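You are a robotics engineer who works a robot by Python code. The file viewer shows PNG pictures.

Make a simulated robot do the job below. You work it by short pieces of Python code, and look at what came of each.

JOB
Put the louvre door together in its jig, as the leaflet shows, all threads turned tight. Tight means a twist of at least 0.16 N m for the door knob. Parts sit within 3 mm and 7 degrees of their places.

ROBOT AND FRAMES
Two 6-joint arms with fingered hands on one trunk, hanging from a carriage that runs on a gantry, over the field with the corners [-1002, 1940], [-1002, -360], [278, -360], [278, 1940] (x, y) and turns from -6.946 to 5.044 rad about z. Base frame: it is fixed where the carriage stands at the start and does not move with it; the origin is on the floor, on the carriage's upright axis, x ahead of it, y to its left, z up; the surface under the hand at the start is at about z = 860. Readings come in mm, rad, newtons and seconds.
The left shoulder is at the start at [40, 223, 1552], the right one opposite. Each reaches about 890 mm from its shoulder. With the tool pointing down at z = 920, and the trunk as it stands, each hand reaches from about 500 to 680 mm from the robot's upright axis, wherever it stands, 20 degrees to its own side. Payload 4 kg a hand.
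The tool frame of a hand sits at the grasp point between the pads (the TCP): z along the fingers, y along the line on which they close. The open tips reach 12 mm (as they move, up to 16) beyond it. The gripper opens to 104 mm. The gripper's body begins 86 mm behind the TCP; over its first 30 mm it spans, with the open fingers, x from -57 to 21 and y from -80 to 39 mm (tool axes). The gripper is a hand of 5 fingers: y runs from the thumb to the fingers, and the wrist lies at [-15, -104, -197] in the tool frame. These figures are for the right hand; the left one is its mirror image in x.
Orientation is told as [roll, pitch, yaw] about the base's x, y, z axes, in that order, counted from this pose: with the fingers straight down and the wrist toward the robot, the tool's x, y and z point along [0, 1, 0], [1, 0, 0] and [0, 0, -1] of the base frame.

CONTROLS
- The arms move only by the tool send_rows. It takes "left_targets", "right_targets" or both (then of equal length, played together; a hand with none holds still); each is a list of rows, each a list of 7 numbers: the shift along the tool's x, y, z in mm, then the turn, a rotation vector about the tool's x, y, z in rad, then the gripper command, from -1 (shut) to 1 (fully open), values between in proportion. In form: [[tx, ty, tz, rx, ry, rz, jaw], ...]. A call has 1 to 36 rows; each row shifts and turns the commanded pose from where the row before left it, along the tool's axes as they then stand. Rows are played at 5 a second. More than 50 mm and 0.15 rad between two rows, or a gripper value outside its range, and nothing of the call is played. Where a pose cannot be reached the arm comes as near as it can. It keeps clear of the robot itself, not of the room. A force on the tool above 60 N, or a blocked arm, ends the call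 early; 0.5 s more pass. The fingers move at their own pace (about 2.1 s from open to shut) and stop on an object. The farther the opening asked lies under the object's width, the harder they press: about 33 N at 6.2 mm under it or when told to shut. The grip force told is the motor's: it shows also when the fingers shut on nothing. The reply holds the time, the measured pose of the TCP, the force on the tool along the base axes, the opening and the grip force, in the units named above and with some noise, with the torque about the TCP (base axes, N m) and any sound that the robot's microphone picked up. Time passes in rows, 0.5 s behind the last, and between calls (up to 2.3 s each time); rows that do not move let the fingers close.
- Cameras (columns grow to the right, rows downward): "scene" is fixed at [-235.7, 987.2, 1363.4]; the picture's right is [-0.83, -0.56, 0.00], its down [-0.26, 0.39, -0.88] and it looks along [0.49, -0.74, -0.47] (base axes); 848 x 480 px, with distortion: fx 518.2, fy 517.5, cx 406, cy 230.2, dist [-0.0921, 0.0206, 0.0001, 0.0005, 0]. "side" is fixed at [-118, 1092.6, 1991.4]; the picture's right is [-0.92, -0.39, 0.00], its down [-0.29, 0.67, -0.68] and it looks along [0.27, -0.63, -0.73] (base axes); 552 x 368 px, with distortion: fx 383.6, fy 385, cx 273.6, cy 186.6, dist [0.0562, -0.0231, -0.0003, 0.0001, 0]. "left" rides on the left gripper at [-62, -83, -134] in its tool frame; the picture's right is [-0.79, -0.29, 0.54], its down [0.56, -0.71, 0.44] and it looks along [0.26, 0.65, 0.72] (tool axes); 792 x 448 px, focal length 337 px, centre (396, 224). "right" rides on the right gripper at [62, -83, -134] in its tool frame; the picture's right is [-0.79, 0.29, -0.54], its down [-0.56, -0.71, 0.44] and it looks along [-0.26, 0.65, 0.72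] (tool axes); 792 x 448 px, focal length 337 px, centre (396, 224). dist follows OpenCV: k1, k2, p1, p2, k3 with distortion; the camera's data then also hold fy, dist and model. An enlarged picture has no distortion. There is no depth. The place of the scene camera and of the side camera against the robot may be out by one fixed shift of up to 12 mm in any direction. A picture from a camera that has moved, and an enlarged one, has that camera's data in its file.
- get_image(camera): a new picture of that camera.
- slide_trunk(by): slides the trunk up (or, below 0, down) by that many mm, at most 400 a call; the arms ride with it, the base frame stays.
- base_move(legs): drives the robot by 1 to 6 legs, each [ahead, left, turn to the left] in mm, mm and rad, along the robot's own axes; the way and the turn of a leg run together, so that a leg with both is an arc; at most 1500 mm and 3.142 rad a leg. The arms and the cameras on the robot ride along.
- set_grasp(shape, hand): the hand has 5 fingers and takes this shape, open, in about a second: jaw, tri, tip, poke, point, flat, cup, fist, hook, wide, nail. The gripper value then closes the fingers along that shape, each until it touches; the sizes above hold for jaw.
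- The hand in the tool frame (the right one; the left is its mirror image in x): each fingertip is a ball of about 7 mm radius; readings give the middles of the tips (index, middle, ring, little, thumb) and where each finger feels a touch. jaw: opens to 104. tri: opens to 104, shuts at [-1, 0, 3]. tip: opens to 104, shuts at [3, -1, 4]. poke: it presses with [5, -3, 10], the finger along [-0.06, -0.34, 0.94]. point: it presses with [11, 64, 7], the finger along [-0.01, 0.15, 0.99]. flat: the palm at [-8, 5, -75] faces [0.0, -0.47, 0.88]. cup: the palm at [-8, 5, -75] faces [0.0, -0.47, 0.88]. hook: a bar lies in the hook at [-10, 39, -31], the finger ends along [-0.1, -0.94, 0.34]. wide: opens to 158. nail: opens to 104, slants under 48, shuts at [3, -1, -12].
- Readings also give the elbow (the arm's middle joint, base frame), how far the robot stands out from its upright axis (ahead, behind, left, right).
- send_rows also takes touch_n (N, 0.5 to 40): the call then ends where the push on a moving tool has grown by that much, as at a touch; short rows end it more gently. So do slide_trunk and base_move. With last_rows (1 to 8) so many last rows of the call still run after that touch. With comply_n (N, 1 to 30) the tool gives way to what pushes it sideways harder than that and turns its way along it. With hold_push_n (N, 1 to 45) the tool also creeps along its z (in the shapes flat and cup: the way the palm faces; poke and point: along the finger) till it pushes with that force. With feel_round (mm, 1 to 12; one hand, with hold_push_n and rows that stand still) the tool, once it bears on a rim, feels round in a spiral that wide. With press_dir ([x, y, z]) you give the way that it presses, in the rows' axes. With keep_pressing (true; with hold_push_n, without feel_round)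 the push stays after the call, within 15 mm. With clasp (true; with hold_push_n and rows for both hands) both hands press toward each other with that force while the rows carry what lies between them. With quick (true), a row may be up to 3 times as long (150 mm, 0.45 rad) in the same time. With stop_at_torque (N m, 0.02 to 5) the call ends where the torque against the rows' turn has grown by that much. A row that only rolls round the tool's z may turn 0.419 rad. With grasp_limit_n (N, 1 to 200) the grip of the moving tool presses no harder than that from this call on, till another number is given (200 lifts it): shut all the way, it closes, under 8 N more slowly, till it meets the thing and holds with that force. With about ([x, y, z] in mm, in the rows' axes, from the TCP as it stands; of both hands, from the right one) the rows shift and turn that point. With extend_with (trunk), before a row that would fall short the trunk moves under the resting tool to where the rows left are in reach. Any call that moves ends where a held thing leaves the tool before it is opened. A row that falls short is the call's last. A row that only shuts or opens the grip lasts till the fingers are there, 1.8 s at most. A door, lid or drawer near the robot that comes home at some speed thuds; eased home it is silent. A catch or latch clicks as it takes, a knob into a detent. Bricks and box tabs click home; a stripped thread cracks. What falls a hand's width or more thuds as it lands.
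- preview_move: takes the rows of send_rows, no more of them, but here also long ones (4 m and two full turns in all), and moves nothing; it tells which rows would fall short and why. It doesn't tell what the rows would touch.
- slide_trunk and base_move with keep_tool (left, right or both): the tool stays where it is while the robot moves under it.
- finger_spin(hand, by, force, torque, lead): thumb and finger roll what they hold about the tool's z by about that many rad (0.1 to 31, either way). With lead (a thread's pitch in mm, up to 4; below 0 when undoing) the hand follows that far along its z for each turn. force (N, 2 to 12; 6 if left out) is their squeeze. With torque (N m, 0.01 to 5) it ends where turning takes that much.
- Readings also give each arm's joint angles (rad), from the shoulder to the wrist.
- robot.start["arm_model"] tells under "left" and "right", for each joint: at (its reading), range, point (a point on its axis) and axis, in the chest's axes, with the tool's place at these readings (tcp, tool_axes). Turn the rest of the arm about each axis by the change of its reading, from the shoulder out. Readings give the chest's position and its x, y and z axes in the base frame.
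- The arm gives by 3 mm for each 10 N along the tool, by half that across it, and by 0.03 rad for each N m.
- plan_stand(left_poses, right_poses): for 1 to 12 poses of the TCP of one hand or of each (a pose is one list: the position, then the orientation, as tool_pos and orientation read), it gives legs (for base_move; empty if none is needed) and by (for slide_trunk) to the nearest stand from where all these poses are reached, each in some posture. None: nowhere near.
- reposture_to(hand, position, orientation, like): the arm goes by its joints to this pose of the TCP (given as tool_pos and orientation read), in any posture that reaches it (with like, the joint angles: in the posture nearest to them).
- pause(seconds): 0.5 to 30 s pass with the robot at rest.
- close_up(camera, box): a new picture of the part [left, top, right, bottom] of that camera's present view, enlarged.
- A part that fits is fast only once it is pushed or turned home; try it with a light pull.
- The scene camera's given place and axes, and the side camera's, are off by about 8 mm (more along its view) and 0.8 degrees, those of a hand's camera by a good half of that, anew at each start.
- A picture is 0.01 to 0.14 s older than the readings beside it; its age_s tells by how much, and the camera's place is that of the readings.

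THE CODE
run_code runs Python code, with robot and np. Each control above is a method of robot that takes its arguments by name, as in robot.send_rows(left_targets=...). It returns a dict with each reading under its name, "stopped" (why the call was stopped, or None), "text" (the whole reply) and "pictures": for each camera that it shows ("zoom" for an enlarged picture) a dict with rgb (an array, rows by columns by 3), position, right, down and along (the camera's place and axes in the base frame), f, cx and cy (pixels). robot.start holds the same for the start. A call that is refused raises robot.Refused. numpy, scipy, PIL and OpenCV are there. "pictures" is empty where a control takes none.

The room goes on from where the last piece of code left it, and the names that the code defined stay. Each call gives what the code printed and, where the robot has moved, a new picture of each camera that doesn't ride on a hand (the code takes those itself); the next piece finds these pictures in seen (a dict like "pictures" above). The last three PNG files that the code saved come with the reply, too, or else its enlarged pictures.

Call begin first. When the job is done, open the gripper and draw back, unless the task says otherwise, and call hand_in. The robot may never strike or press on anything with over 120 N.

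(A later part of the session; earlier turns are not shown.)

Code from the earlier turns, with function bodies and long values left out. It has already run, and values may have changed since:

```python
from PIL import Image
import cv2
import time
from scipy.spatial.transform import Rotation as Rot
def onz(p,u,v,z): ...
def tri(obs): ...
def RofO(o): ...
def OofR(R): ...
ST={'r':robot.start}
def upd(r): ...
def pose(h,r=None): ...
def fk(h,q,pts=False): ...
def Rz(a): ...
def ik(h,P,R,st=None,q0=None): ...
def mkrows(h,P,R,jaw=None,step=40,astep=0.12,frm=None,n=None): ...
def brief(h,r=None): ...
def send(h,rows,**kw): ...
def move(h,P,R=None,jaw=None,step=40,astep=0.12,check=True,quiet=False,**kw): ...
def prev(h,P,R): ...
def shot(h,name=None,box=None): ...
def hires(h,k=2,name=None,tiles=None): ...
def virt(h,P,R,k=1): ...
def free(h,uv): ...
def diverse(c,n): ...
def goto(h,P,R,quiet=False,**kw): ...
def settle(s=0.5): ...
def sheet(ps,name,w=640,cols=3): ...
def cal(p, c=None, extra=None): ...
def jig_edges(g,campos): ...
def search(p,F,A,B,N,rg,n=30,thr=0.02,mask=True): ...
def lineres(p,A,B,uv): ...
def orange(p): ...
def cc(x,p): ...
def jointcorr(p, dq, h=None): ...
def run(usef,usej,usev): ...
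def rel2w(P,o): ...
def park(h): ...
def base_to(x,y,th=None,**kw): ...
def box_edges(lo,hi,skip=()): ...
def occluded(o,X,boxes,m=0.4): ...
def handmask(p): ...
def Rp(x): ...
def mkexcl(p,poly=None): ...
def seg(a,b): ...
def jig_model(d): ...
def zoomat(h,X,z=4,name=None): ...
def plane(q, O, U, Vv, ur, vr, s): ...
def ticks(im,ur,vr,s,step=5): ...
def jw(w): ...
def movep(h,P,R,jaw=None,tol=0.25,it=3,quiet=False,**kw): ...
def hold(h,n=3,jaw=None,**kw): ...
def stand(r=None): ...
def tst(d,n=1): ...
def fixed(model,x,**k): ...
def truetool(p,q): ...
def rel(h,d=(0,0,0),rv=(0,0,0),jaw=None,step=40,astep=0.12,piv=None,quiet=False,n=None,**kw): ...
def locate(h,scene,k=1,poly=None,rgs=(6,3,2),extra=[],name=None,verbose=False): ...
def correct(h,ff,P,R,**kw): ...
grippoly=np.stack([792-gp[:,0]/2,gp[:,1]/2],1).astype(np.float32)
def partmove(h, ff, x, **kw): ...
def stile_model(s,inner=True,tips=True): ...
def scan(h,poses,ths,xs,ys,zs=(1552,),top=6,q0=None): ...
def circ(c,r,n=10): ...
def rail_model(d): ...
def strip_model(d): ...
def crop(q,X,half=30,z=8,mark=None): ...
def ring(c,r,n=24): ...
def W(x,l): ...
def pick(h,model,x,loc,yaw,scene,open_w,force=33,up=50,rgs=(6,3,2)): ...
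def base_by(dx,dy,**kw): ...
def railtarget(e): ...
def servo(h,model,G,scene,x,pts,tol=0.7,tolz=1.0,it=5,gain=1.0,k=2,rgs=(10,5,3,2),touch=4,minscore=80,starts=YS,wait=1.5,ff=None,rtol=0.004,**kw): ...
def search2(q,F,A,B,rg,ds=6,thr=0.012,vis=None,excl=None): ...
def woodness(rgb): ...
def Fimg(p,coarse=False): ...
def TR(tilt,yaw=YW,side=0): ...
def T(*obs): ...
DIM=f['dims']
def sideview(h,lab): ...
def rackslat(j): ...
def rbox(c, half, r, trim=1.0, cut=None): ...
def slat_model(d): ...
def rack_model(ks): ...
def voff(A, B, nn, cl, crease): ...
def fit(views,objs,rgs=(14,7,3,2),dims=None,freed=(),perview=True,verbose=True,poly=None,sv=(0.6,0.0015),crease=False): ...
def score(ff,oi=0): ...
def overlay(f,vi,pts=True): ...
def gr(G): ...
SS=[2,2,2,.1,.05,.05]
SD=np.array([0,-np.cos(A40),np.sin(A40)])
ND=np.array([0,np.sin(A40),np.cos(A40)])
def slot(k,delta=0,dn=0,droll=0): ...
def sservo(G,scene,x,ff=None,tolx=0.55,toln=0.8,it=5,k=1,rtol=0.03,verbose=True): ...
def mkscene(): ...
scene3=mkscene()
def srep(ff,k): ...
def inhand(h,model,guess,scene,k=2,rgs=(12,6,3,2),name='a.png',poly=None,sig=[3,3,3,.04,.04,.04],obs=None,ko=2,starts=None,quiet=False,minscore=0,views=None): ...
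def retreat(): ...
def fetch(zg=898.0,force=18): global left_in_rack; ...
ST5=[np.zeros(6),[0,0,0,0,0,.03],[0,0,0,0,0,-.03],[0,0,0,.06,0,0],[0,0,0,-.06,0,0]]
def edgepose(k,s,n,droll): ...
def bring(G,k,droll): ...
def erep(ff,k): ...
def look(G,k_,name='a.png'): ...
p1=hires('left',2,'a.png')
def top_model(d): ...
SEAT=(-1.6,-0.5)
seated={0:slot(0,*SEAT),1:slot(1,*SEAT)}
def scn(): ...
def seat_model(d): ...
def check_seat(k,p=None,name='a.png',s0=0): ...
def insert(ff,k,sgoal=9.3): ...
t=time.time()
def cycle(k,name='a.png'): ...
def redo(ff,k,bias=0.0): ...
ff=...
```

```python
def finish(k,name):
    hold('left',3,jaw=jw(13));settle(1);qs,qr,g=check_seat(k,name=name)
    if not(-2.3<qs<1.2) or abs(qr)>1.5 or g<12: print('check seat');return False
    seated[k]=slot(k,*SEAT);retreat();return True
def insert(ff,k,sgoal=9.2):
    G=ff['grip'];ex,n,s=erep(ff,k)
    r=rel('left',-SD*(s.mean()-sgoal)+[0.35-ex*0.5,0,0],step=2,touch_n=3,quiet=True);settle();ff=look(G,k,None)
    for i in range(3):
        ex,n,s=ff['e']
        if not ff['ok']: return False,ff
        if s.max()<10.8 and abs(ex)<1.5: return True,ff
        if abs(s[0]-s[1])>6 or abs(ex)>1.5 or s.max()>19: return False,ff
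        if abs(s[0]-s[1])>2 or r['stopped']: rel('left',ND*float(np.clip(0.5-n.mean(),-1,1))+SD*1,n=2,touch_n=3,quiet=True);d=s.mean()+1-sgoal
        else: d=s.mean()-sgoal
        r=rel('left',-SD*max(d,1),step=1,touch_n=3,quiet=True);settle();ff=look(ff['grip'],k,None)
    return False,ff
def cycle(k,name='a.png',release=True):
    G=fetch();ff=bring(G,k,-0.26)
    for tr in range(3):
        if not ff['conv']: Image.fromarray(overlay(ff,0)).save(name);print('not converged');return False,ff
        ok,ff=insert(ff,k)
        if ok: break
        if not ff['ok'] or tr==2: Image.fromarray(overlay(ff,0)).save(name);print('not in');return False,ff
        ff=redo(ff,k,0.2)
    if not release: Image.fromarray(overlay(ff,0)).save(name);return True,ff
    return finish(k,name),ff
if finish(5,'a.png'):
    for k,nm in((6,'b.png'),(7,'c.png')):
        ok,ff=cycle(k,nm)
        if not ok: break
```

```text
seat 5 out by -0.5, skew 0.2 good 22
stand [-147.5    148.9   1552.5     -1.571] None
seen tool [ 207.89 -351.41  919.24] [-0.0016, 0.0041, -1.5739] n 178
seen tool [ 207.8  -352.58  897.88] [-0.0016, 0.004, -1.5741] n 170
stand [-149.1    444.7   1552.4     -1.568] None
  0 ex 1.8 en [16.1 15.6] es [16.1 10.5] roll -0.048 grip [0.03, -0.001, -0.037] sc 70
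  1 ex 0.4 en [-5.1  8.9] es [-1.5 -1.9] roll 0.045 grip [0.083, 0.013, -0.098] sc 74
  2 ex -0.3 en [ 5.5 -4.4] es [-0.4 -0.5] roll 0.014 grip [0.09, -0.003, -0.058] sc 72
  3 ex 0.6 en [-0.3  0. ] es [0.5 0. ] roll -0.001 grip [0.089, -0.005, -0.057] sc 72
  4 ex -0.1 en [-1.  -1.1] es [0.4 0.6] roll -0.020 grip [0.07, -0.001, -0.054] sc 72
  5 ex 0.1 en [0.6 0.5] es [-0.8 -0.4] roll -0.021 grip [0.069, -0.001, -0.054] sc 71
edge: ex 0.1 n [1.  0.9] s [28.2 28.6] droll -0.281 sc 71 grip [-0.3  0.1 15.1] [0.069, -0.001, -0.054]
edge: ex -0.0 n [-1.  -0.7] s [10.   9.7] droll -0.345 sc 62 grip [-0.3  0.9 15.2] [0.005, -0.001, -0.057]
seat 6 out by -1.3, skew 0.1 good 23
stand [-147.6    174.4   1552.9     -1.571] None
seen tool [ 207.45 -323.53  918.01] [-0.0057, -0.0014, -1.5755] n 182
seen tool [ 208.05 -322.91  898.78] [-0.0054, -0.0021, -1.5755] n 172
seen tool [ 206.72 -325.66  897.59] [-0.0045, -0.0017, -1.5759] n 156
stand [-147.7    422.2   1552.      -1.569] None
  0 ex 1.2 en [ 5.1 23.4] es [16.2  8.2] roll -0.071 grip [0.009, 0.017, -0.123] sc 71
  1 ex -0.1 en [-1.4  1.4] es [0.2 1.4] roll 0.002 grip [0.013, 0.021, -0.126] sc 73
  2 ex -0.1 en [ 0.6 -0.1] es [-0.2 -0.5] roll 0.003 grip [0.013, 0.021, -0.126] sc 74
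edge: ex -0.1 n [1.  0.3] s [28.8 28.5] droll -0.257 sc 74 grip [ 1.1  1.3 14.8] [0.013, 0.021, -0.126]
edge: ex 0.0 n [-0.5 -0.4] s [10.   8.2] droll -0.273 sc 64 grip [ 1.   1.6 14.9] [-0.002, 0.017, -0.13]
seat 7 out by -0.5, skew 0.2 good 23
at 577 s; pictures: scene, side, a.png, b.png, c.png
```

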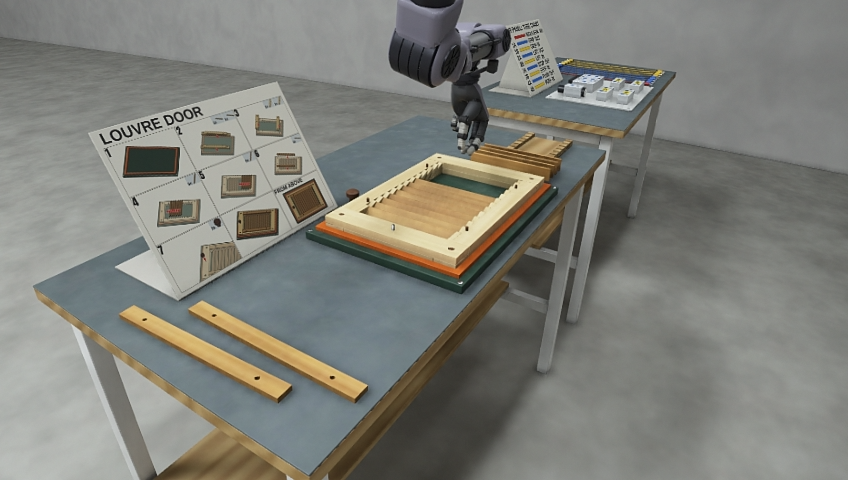

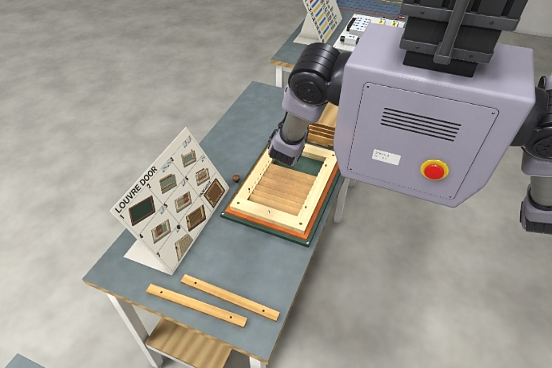

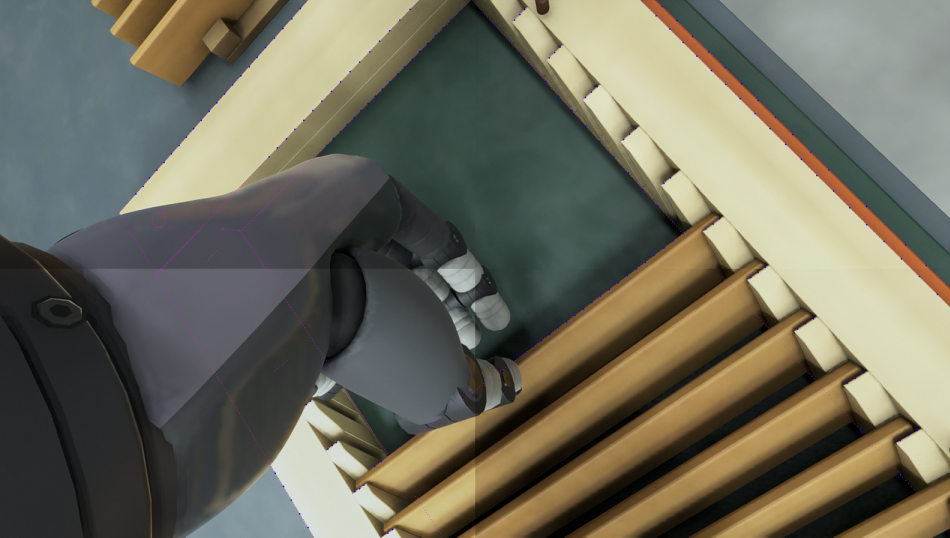

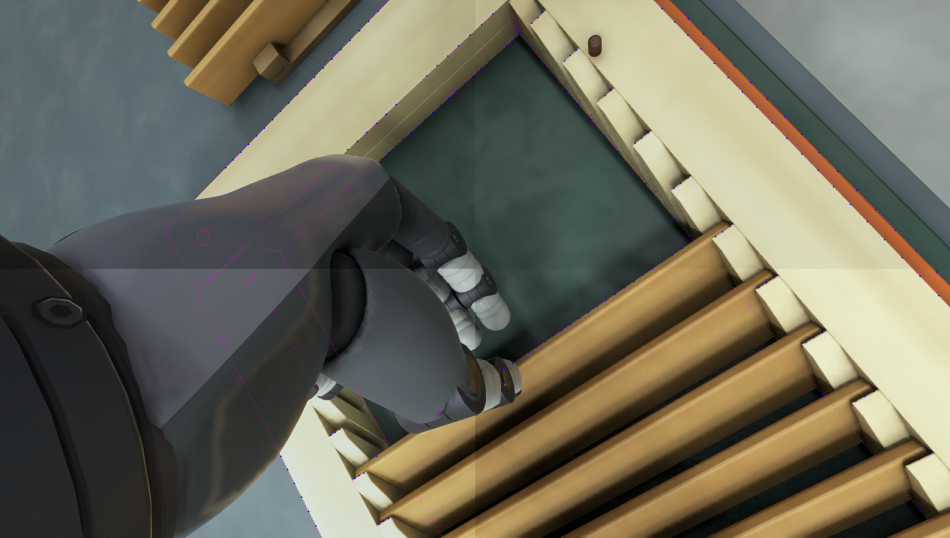

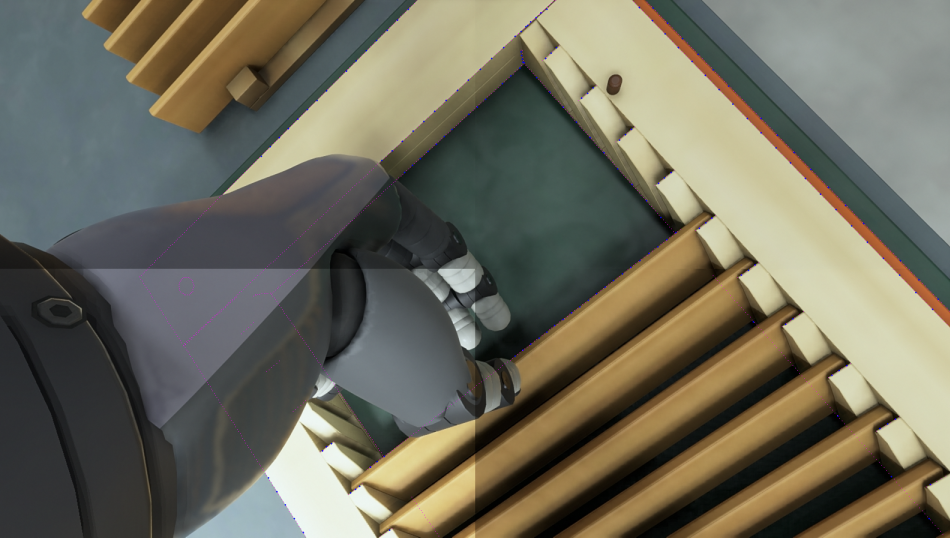

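```python
for k,nm in((8,'b.png'),(9,'c.png')):
    ok,ff=cycle(k,nm)
    if not ok: break
```

```text
stand [-146.7    204.4   1552.3     -1.571] None
seen tool [ 207.84 -293.41  920.17] [-0.0015, 0.0011, -1.5669] n 178
seen tool [ 206.9  -297.37  897.88] [-0.0011, 0.0006, -1.5671] n 159
stand [-147.1    390.9   1552.4     -1.571] None
  0 ex 2.2 en [19.4 13.4] es [13.1  8.3] roll -0.003 grip [0.08, -0.008, -0.009] sc 68
  1 ex -1.3 en [0.4 0.1] es [ 0.1 -0.3] roll 0.001 grip [0.084, -0.009, -0.009] sc 68
  2 ex 0.2 en [ 0.3 -0.1] es [ 0.3 -0.3] roll 0.001 grip [0.083, -0.01, -0.009] sc 71
edge: ex 0.2 n [0.7 0.3] s [29.3 28.7] droll -0.259 sc 71 grip [ 0.6 -0.4 14.6] [0.083, -0.01, -0.009]
edge: ex 2.5 n [-0.4  5.4] s [ 8.1 15.8] droll -0.217 sc 65 grip [ 1.3 -1.1 14.2] [0.123, 0.032, -0.024]
  0 ex 1.3 en [6.5 4.7] es [5.3 5.7] roll 0.018 grip [0.1, -0.008, -0.001] sc 71
  1 ex -0.4 en [1.3 0.5] es [-1.   0.3] roll 0.013 grip [0.103, -0.007, -0.002] sc 70
  2 ex 0.2 en [ 0.8 -0.1] es [-0.3  0.8] roll 0.013 grip [0.103, -0.008, -0.001] sc 72
  3 ex -0.3 en [-1.5  0.7] es [ 0.6 -0.8] roll -0.009 grip [0.1, -0.011, -0.01] sc 70
  4 ex -0.2 en [-0.4 -0.6] es [ 0.6 -0.3] roll 0.003 grip [0.1, -0.011, -0.01] sc 69
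edge: ex -0.0 n [-0.  -0.2] s [28.1 27.2] droll -0.257 sc 69 grip [ 0.5 -0.6 14.4] [0.1, -0.011, -0.01]
edge: ex -0.2 n [ 0.2 -0.4] s [10.8  9. ] droll -0.263 sc 61 grip [ 0.6 -0.6 14.2] [0.095, -0.015, -0.01]
seat 8 out by -0.4, skew 0.2 good 21
stand [-145.6    235.5   1552.4     -1.572] None
seen tool [ 207.59 -265.6   917.92] [0.0015, 0.0007, -1.5671] n 165
seen tool [ 207.37 -267.87  897.84] [0.0006, 0.0003, -1.5675] n 153
stand [-147.5    365.1   1552.      -1.571] None
  0 ex 0.9 en [19.5 15.7] es [12.1 10.6] roll -0.025 grip [0.057, 0.009, -0.018] sc 67
  1 ex 0.3 en [-1.  -0.8] es [-0.5  1. ] roll 0.005 grip [0.063, 0.012, -0.02] sc 66
  2 ex -0.3 en [ 0.8 -1.1] es [-0.8  0.9] roll 0.001 grip [0.059, 0.01, -0.01] sc 67
  3 ex 0.7 en [-0.4 -0.4] es [ 0.5 -0.3] roll 0.001 grip [0.059, 0.009, -0.01] sc 67
  4 ex -0.0 en [-0.2  0.1] es [-0.6 -1. ] roll 0.002 grip [0.06, 0.011, -0.011] sc 67
edge: ex -0.0 n [0.2 0.5] s [28.4 28. ] droll -0.258 sc 67 grip [ 0.5  0.1 15.5] [0.06, 0.011, -0.011]
edge: ex 0.1 n [-0.6 -0.1] s [10.1  9.6] droll -0.281 sc 59 grip [ 0.4  0.5 15.5] [0.038, 0.012, -0.012]
seat 9 out by -1.6, skew 0.1 good 21
at 648 s; pictures: scene, side, b.png, c.png
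```

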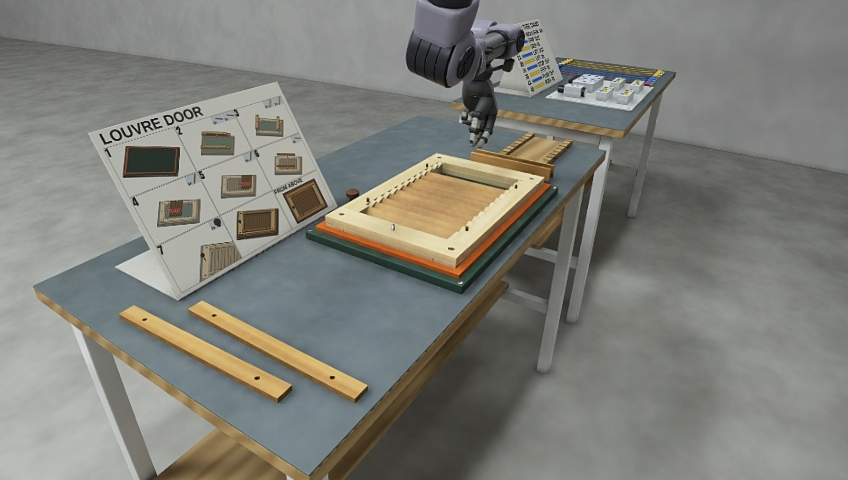

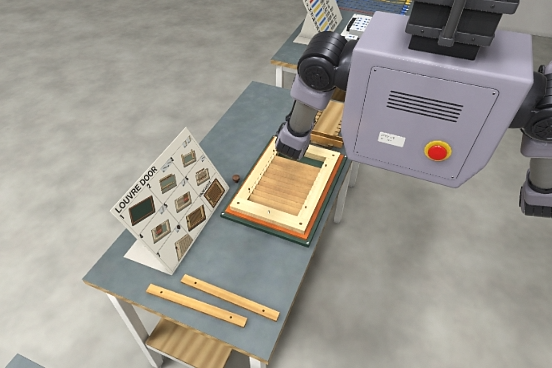

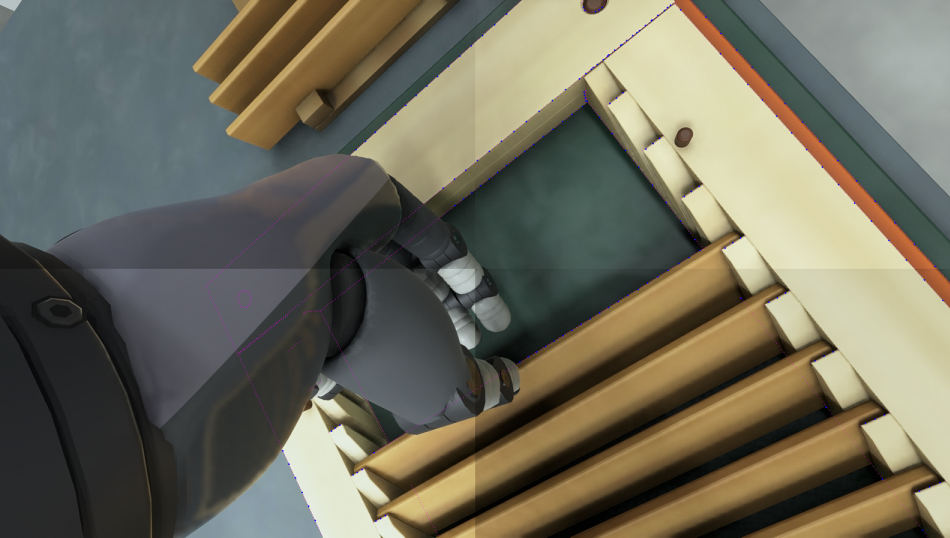

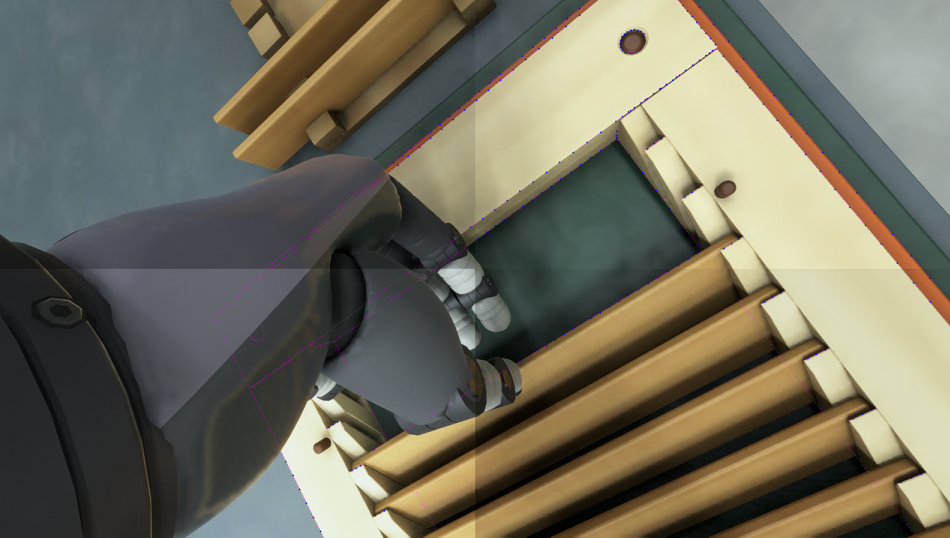

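```python
ok,ff=cycle(10,'b.png')
if ok:
    ok,ff=cycle(11,'c.png',release=False)
    Pt,Rt=ff['tool'];print([(Pt+Rt@np.array(t)).round(1) for t in ST['r']['left_fingertips'][:2]],ST['r']['left_touch']);brief('left')
```

```text
stand [-146.6   260.8  1552.     -1.57] None
seen tool [ 206.68 -235.65  918.68] [-0.0046, -0.0049, -1.5695] n 127
seen tool [ 207.72 -239.53  898.79] [-0.0051, -0.0043, -1.5697] n 113
stand [-146.9   339.4  1552.7    -1.57] None
  0 ex 1.4 en [19.4 13.3] es [12.9  9.9] roll -0.007 grip [0.076, 0.003, -0.009] sc 68
  1 ex 0.2 en [0.  0.1] es [-0.8  1. ] roll 0.003 grip [0.08, 0.003, -0.01] sc 71
edge: ex 0.2 n [0.4 0.5] s [28.2 30. ] droll -0.257 sc 71 grip [ 0.2  0.4 15.7] [0.08, 0.003, -0.01]
edge: ex 0.1 n [-0.3 -0.4] s [8.7 9.1] droll -0.264 sc 63 grip [ 0.1  0.5 15.7] [0.073, -0.002, -0.011]
seat 10 out by -0.5, skew 0.2 good 21
stand [-146.4   288.9  1552.6    -1.57] None
seen tool [ 208.07 -208.64  920.17] [-0.0034, -0.0001, -1.5656] n 82
seen tool [ 207.33 -210.67  898.12] [-0.0032, 0.0002, -1.5655] n 79
stand [-145.5   315.5  1551.2    -1.57] None
  0 ex 1.4 en [18.8 15.6] es [13.6 12.8] roll -0.023 grip [0.058, 0.016, -0.016] sc 70
  1 ex 0.2 en [ 0.5 -1.3] es [-3.6  1.1] roll -0.014 grip [0.048, 0.028, -0.005] sc 67
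  2 ex 0.2 en [-1.  -0.1] es [-0.4  0.3] roll -0.000 grip [0.049, 0.032, -0.007] sc 64
  3 ex -0.3 en [0.7 0.5] es [ 0.  -0.2] roll 0.006 grip [0.048, 0.031, -0.007] sc 66
edge: ex -0.3 n [1.1 0.9] s [29.  28.8] droll -0.254 sc 66 grip [ 0.5  0.4 15.6] [0.048, 0.031, -0.007]
edge: ex -0.7 n [-1.7  0. ] s [9.4 8.5] droll -0.269 sc 59 grip [-0.1  0.9 16.1] [0.034, 0.031, -0.016]
[array([226.7, -82.3, 919.3]), array([243.5, -83.1, 918.6])] [[-6.1, 2.5, 3.8], [10.2, 2.5, 4.5], None, None, [0.2, -2.7, 2.9]]
L t=695 pos [231.5 -80.1 927. ] ori [-0.035  0.57  -1.58 ] F [-0.07 -0.96 -0.71] T [-0.02  0.   -0.01] w 0.1 g 18.2 stop: None []
at 695 s; pictures: scene, side, b.png, c.png
```

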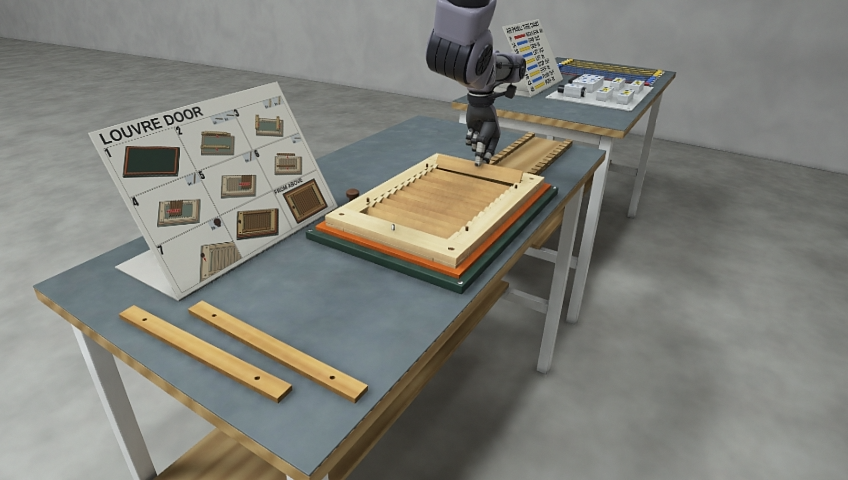

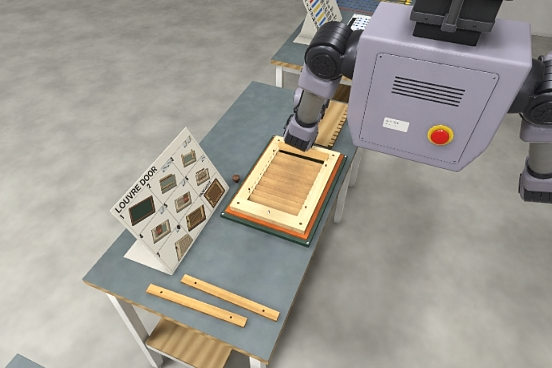

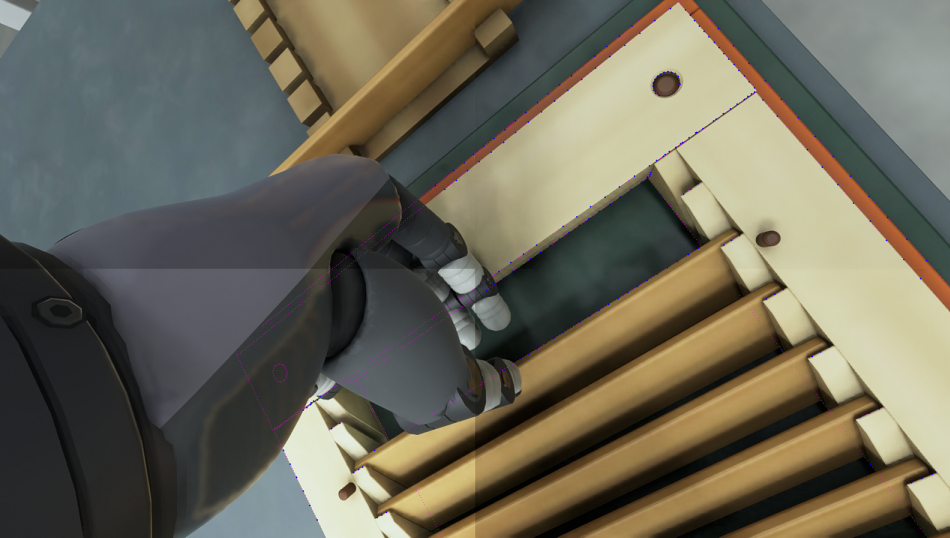

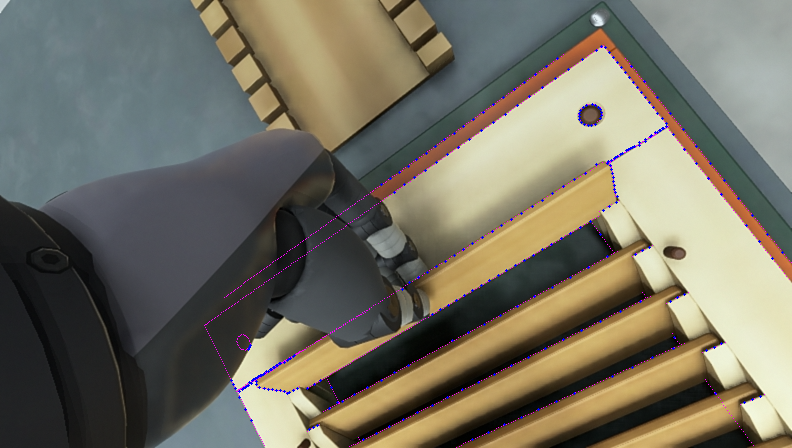

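```python
print(finish(11,'a.png'))
goto('left',[240,-20,1060],TR(0.6));settle();pa=hires('left',2,'b.png')
```

```text
seat 11 out by -1.2, skew 0.1 good 22
True
L t=701 pos [ 239.2  -18.8 1061. ] ori [-0.002  0.591 -1.572] F [-0.6 -0.5 -0.3] T [ 0.   -0.01  0.01] w 12.8 g 0.0 stop: None []
at 702 s; pictures: scene, side, a.png, b.png
```

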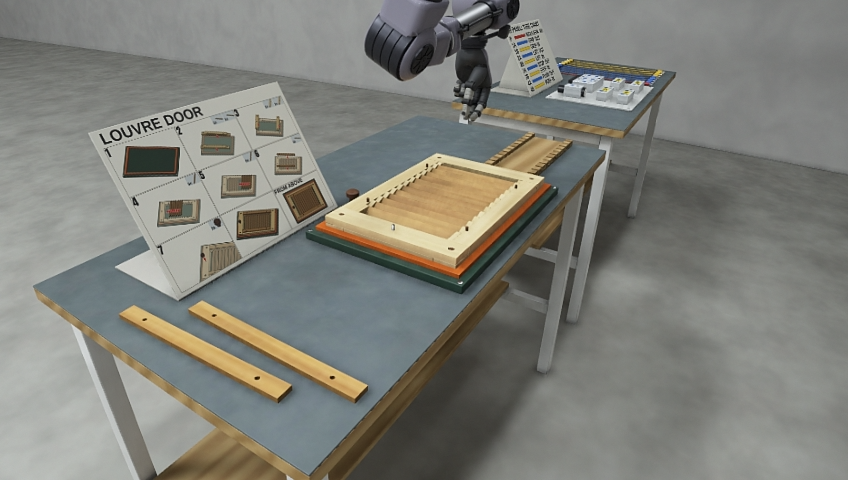

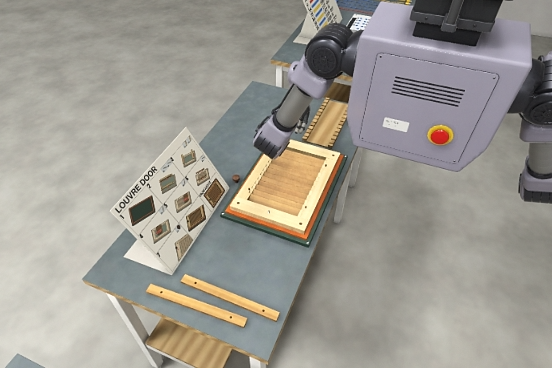

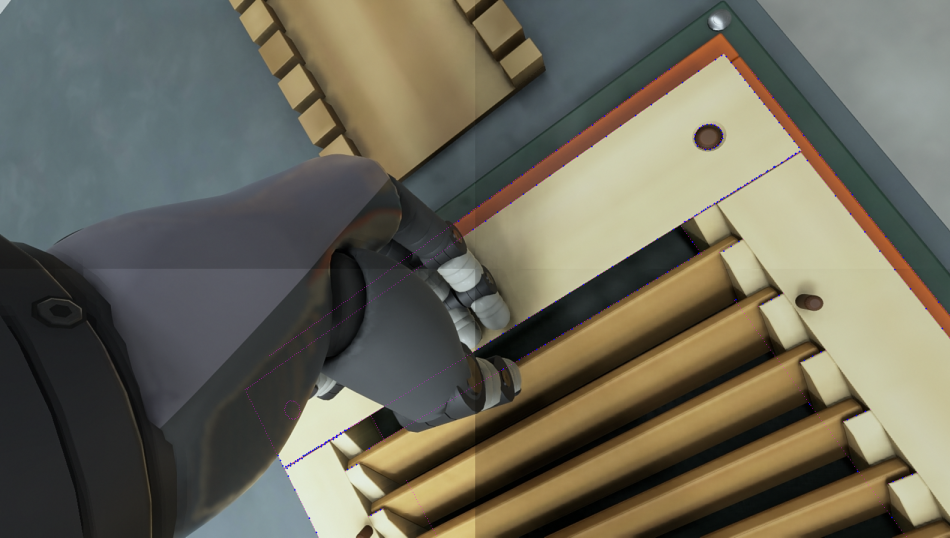

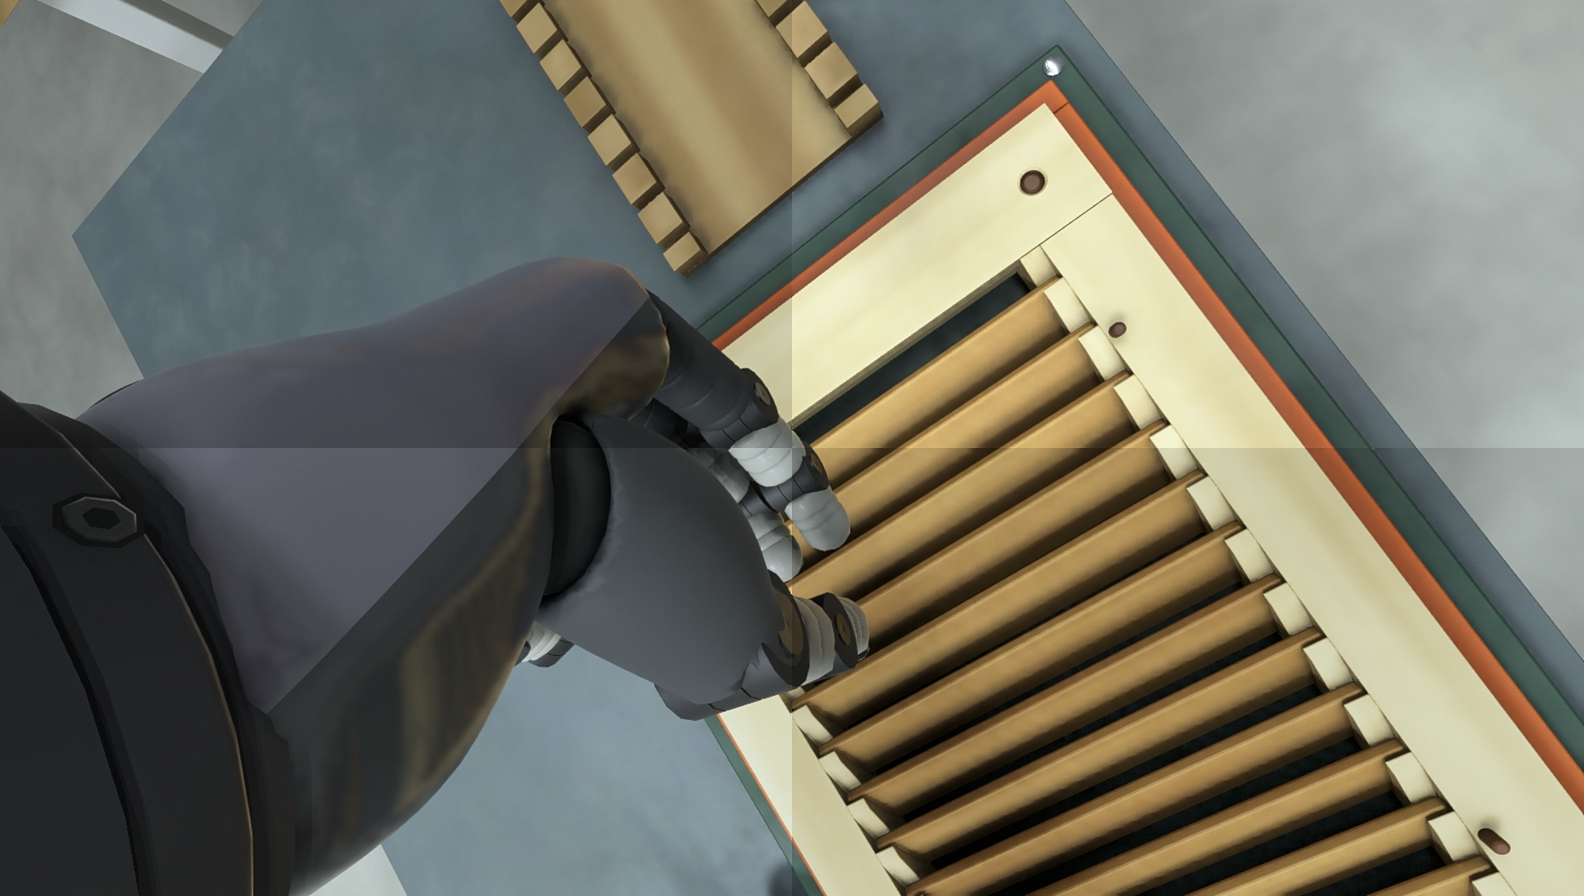

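```python
P,R=rel2w([480,340,-480],[0,0,0]);goto('left',P,R,jaw=jw(48))
base_to(-330,590,-np.pi/2);st=stand();upd(robot.base_move(legs=[[0,0,float(-0.6-st[3])]]));print(stand());brief('left')
V=[]
for P,R in (([215,640,1080],RofO([0,0,-0.8])),([300,600,1020],TR(0.35)),([300,680,950],TR(0)),([227,613,930],TR(0))):
    print(ik('left',P,R))
    if goto('left',P,R) is None: continue
    settle();V.append(hires('left',2))
sheet(V,'a.png',900,2)
```

```text
L t=703 pos [ 194.6 -164.8 1071.7] ori [ 0.003  0.002 -1.567] F [0.  0.2 0.6] T [0.   0.   0.03] w 45.4 g 0.0 stop: None []
stand [-329.1    586.2   1551.6     -1.569] None
[-329.     586.1   1551.6     -0.596]
L t=708 pos [ 259.9  599.2 1072.4] ori [ 0.004  0.002 -0.595] F [ 0.2 -0.1 -0.2] T [-0.03  0.   -0.01] w 45.4 g 0.0 stop: None []
(array([-0.214,  0.449,  0.   ,  2.031,  0.452, -1.127, -0.006]), np.float64(4.753674965251253e-13), np.float64(0.482305179088109))
L t=709 pos [ 214.9  639.3 1080.2] ori [ 0.003 -0.006 -0.801] F [-0.3  0.5 -0.8] T [ 0.05 -0.02  0.  ] w 45.3 g 0.0 stop: None []
(array([ 0.417,  0.244,  0.   ,  1.235,  0.48 , -1.514, -1.051]), np.float64(3.5754174766698324e-13), np.float64(0.49346391126188194))
L t=712 pos [ 299.1  599.  1020.7] ori [-0.002  0.35  -1.569] F [-0.2 -0.4 -0.1] T [ 0.   -0.06  0.  ] w 45.3 g 0.1 stop: None []
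(array([ 0.303,  0.5  ,  0.   ,  1.003,  1.139, -1.213, -1.428]), np.float64(3.420775575203888e-13), np.float64(0.7939170414532757))
L t=713 pos [302.4 680.6 947.6] ori [ 0.002  0.003 -1.579] F [ 0.3  0.8 -0.4] T [0.03 0.01 0.03] w 45.3 g 0.0 stop: None []
(array([ 0.121,  0.347,  0.   ,  1.294,  0.96 , -1.162, -1.241]), np.float64(5.163608068855958e-13), np.float64(0.7484222725821581))
L t=715 pos [226.6 612.7 931.2] ori [-0.004  0.004 -1.571] F [ 0.2 -0.3 -0.3] T [ 0.    0.01 -0.01] w 45.3 g 0.2 stop: None []
at 715 s; pictures: scene, side, a.png
```

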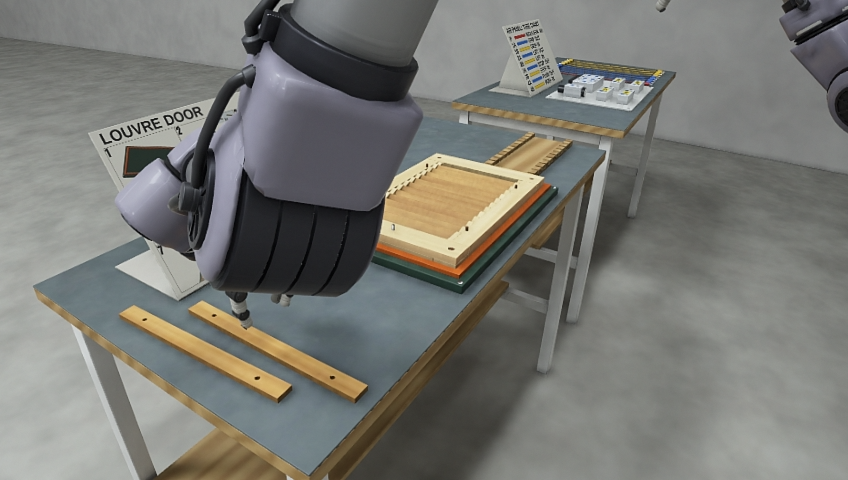

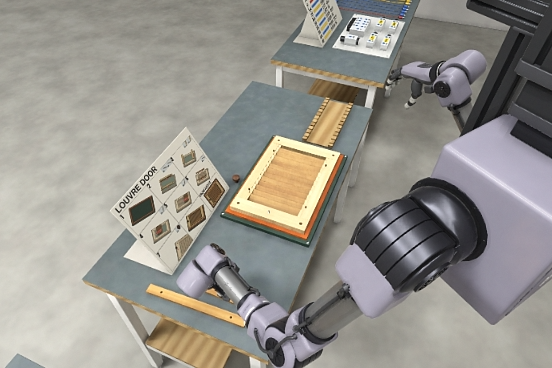

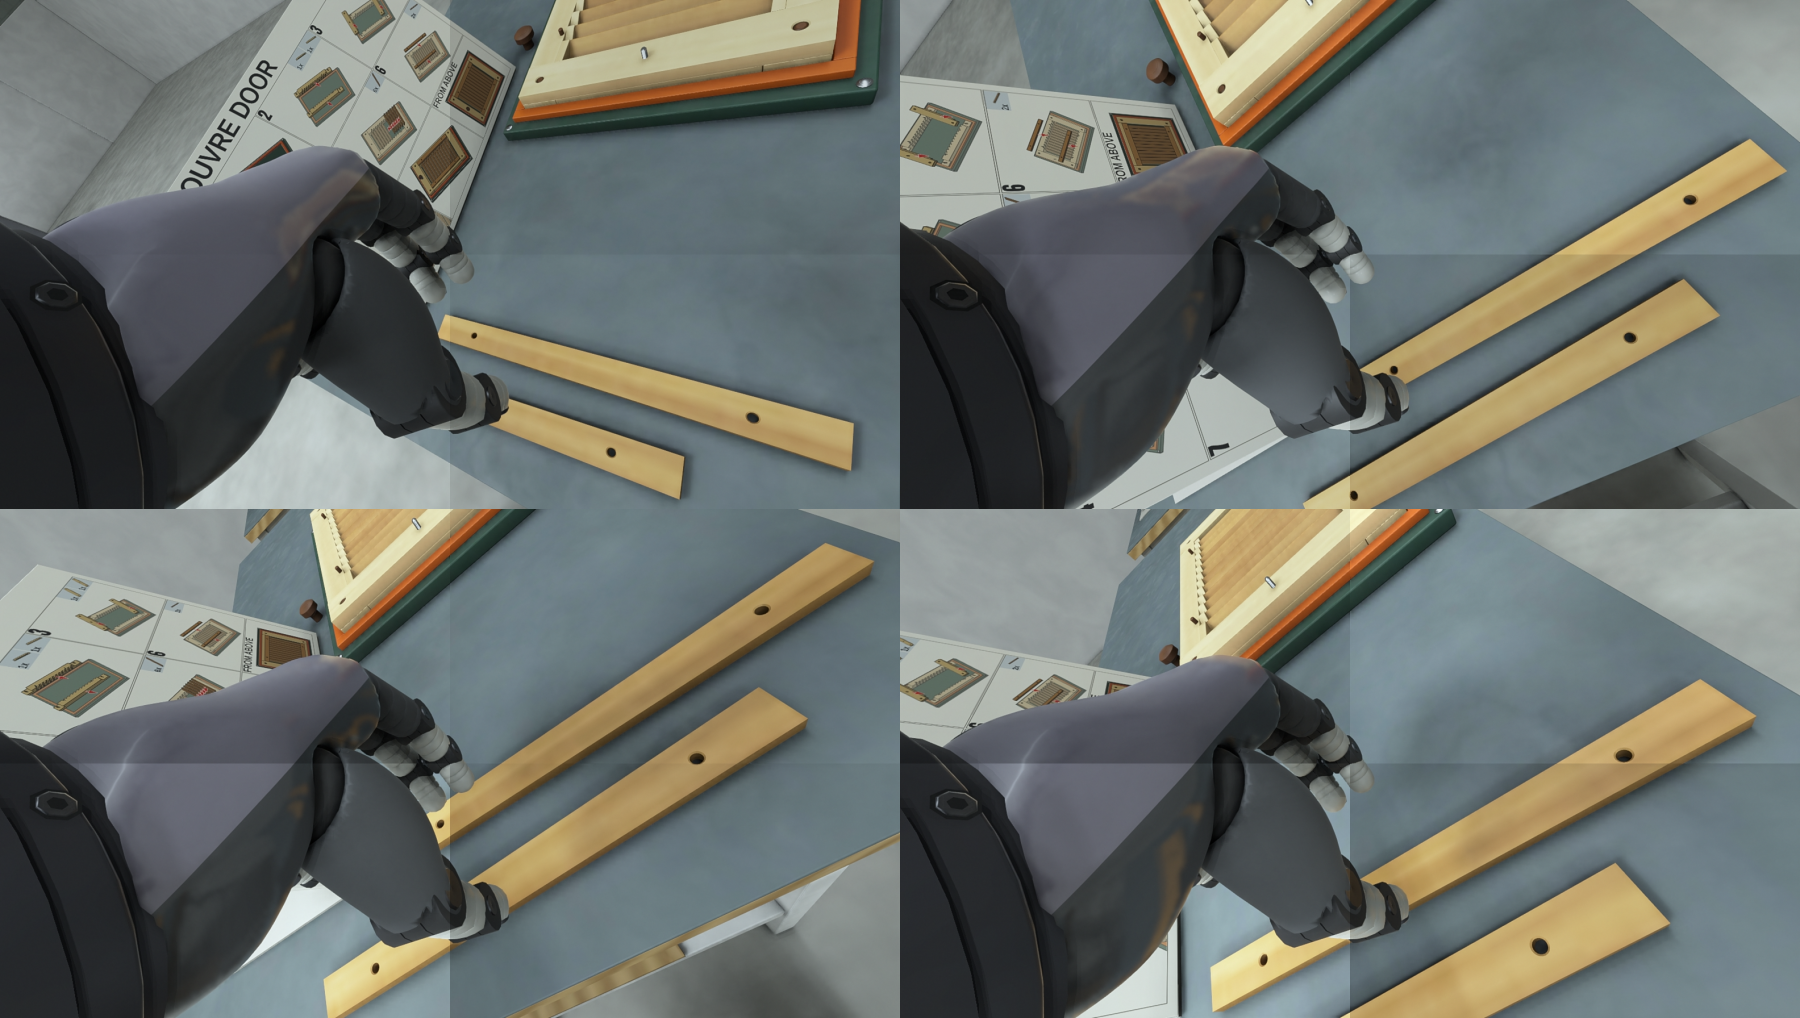

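```python
Q=[cal(p) for p in V]
for nm,i,uvs in(('s1',0,[(853,423),(851,470),(445,314),(752,418),(474,335)]),('s2',2,[(759,687),(807,718),(324,979),(697,759),(375,968)])):
    print(nm,[onz(Q[i],(u-900*(i%2))*1.76,(v-509*(i//2))*1.76,868).round(1)[:2] for u,v in uvs])
DIM.update(sL=336,sW=28,sH=8.5,ss=240,so=0,sd=6.2)
objs=[dict(model=strip_model,x=np.array([229,613,860,0,0,0.0]),free=[1,1,0,0,0,1]),dict(model=strip_model,x=np.array([311,675,860,0,0,0.04]),free=[1,1,0,0,0,1])]+scene3
f=fit(V,objs,dims=DIM,freed=['sL','sW','sH','ss','so','sd'],rgs=(16,10,5,3,2),sv=(1,0.002),poly=grippoly)
Image.fromarray(overlay(f,2)).save('a.png')
```

```text
s1 [array([ 60.6, 600.1]), array([ 60.4, 627.9]), array([397. , 599.6]), array([108.8, 614.8]), array([348.5, 613.7])]
s2 [array([143. , 652.2]), array([141.7, 679.6]), array([478.2, 669.3]), array([190.5, 669.2]), array([429.9, 681. ])]
pts 2308 med 0.24 {'sL': 335.24, 'sW': 28.12, 'sH': 8.68, 'ss': 238.85, 'so': 0.26, 'sd': 6.55}
 obj 0 [227.95 612.76 860.  ] [0.0, 0.0, -0.0002] good 543 of 577 sd [0.083, 0.071, 0.0, 0.0, 0.0, 0.0]
 obj 1 [309.68 676.09 860.  ] [0.0, 0.0, 0.0512] good 383 of 434 sd [0.101, 0.079, 0.0, 0.0, 0.0, 0.0]
 view corr [[0.3, -1.5, 0.6, -0.8, 1.1, 0.1], [1.0, -0.6, 1.0, 0.6, 1.3, -0.8], [0.3, 0.7, -0.8, -0.2, 1.0, -0.0], [-1.1, 0.4, -0.3, 0.6, 1.7, -1.5]]
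at 715 s; pictures: a.png
```

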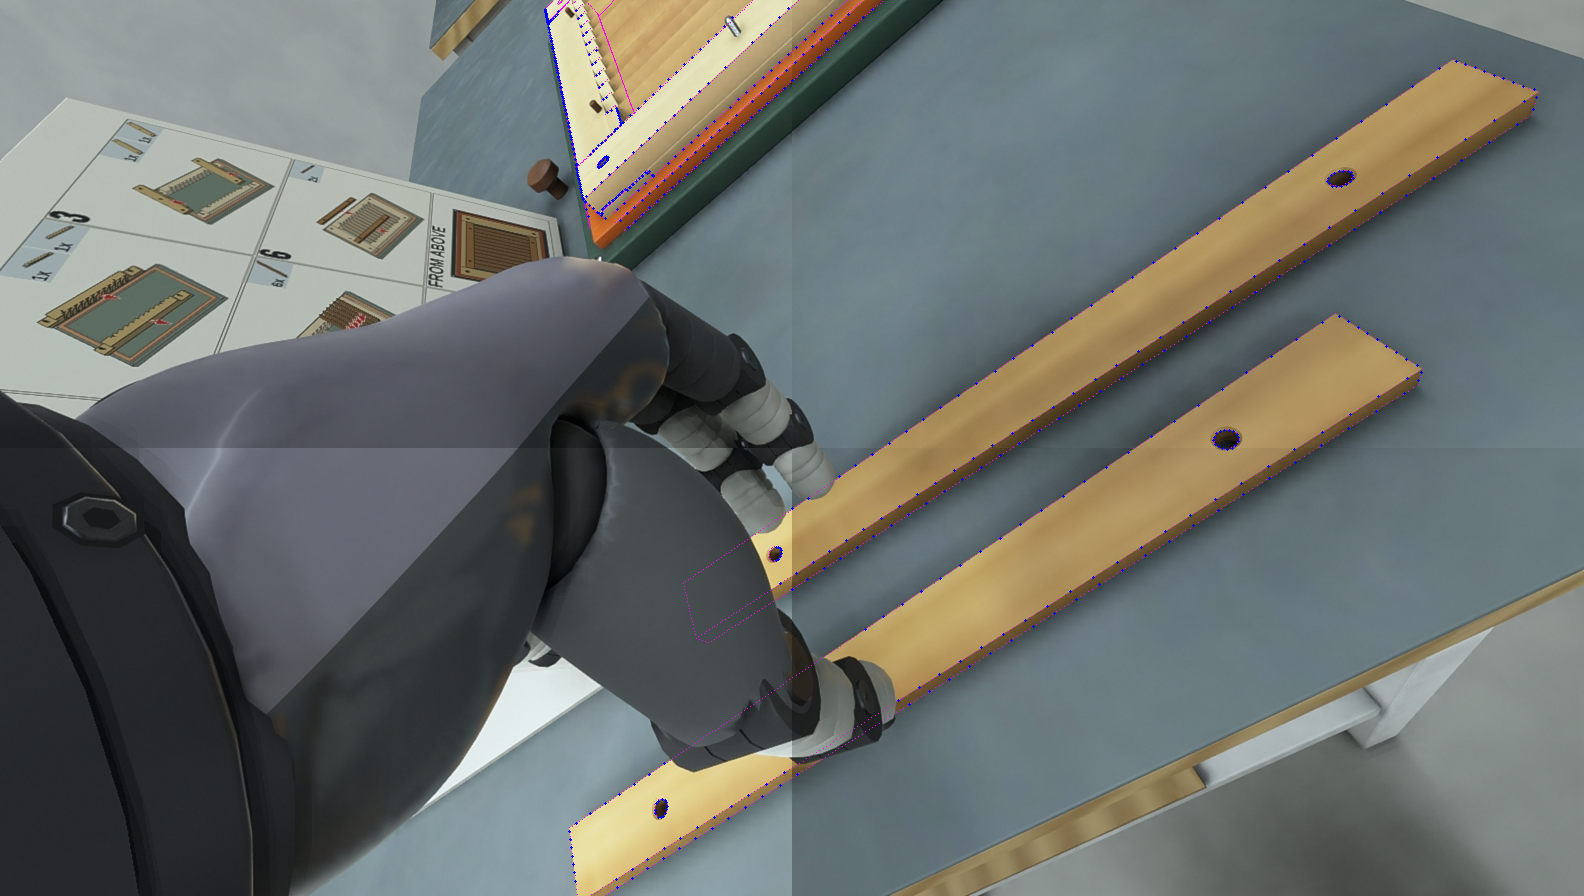

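```python
DIM.update(sL=336,sW=28,sH=8.1,ss=239.7,so=0,sd=6.5)
objs=[dict(model=strip_model,x=f['x'][0],free=[1,1,1,0,0,1]),dict(model=strip_model,x=f['x'][1],free=[1,1,1,0,0,1])]+scene3
f=fit(V,objs,dims=DIM,rgs=(5,3,2),sv=(1,0.002),poly=grippoly);S1,S2=f['x'][0].copy(),f['x'][1].copy()
def pickstrip(x,others):
    R=Rot.from_euler('z',x[5]).as_matrix()@TR(-0.02);Pg=W(x,[-0.6,0,0]);Pg[2]=871
    sc=[fixed(strip_model,x)]+others
    assert goto('left',Pg+[0,0,25],R,jaw=jw(42)) is not None;settle()
    ff=locate('left',sc,k=1,poly=grippoly,rgs=(8,5,3,2))
    r=correct('left',ff,Pg+[0,0,5],R,touch_n=3,step=5);settle()
    r=rel('left',[0,0,-8],step=0.7,touch_n=2.5);settle();brief('left');print(ST['r'].get('left_touch'))
    ff=locate('left',sc,k=1,poly=grippoly,rgs=(8,5,3,2));Pt,Rt=ff['tool'];print([(Pt+Rt@np.array(t)).round(1) for t in np.array(ST['r']['left_fingertips'])[[0,1,4]]])
    return ff
ff=pickstrip(S1,[fixed(strip_model,S2)]+scene3)
r=hold('left',6,jaw=-1,grasp_limit_n=12);brief('left');print(r.get('left_touch'),r['left_fingertips'])
Pt,Rt=ff['tool'];G=(Rt.T@(S1[:3]-Pt),Rt.T@Rp(S1));print(G[0])
rel('left',[0,0,12],step=3);settle(1);brief('left');print(ST['r'].get('left_touch'))
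ff=inhand('left',strip_model,G,[fixed(strip_model,S2)]+scene3,sig=[2,2,2,.1,.04,.04]);print(gr(ff['grip']))
```

```text
pts 2301 med 0.38 {}
 obj 0 [228.17 612.51 859.94] [0.0, 0.0, -0.0002] good 499 of 562 sd [0.082, 0.083, 0.092, 0.0, 0.0, 0.0]
 obj 1 [310.05 675.95 860.03] [0.0, 0.0, 0.0512] good 375 of 441 sd [0.094, 0.083, 0.11, 0.0, 0.0, 0.0]
 view corr [[0.7, -1.6, 0.5, -0.9, 0.5, 0.1], [0.8, -1.1, 1.1, -0.6, 1.3, -0.4], [0.5, 0.7, -0.6, -0.1, 0.4, 0.6], [-0.9, 0.4, -0.1, 0.8, 1.4, -1.5]]
L t=716 pos [227.  612.3 895.7] ori [ 0.    -0.021 -1.571] F [ 1.1  0.3 -1. ] T [0.01 0.03 0.01] w 38.5 g 0.2 stop: None []
seen tool [228.65 613.66 893.46] [-0.0006, -0.0211, -1.5713] n 498
L t=718 pos [226.2 612.8 878.5] ori [ 0.002 -0.021 -1.571] F [ 0.4  0.7 -1.3] T [ 0.02 -0.02  0.01] w 41.2 g 0.1 stop: None []
L t=721 pos [226.2 611.6 872.9] ori [ 0.    -0.019 -1.571] F [-1.  -0.6  1.6] T [-0.03  0.02  0.03] w 42.2 g 0.0 stop: stopped in row 10 (left hand): the force on the tool changed by as much as was asked; the commanded pose now lies on the row's line, as far along as the tool got []
L t=721 pos [226.3 611.7 872.9] ori [ 0.    -0.019 -1.571] F [ 0.02 -0.29  0.88] T [ 0.   -0.01  0.02] w 42.1 g 0.0 stop: None []
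[None, None, None, None, [-3.9, -32.8, 12.1]]
seen tool [227.36 613.05 870.81] [-0.0008, -0.0208, -1.5713] n 504
[array([219.4, 585.9, 867.8]), array([237.2, 585.2, 867.2]), array([227.5, 641.7, 867.1])]
L t=724 pos [226.2 611.6 872.9] ori [ 0.    -0.019 -1.571] F [-0.28  0.07  0.53] T [ 0.04  0.01 -0.01] w 22.9 g 12.2 stop: None []
[[-7.0, 13.1, 4.7], [10.8, 12.8, 4.0], None, None, [-0.5, -15.4, 3.0]] [[-7.5, 17.5, 3.8], [9.5, 18.0, 4.4], [27.0, -6.2, -63.9], [42.0, -10.0, -67.3], [0.0, -20.1, 2.5]]
[ 0.822  0.322 10.877]
L t=725 pos [225.9 611.1 884.6] ori [ 0.002 -0.019 -1.573] F [-0.3 -0.6  0.3] T [ 0.04  0.   -0.01] w 22.6 g 12.0 stop: None []
L t=726 pos [225.8 611.  884.4] ori [ 0.    -0.019 -1.571] F [-0.21 -0.15 -0.52] T [-0.01 -0.01  0.01] w 22.6 g 11.9 stop: None []
[[-6.7, 13.1, 4.2], [10.0, 13.7, 3.4], None, None, [-0.3, -15.2, 3.3]]
part [228.52 611.25 871.05] [-0.0042, -0.0127, 0.0186] good [82, 57, 0, 100, 67, 76, 32] in tool [ 0.93  0.88 11.38] tool [227.6 612.4 882.4] [-0.0022, -0.0213, -1.5705]
[0.017, 0.015, -0.018]
at 726 s; pictures: scene, side, a.png
```

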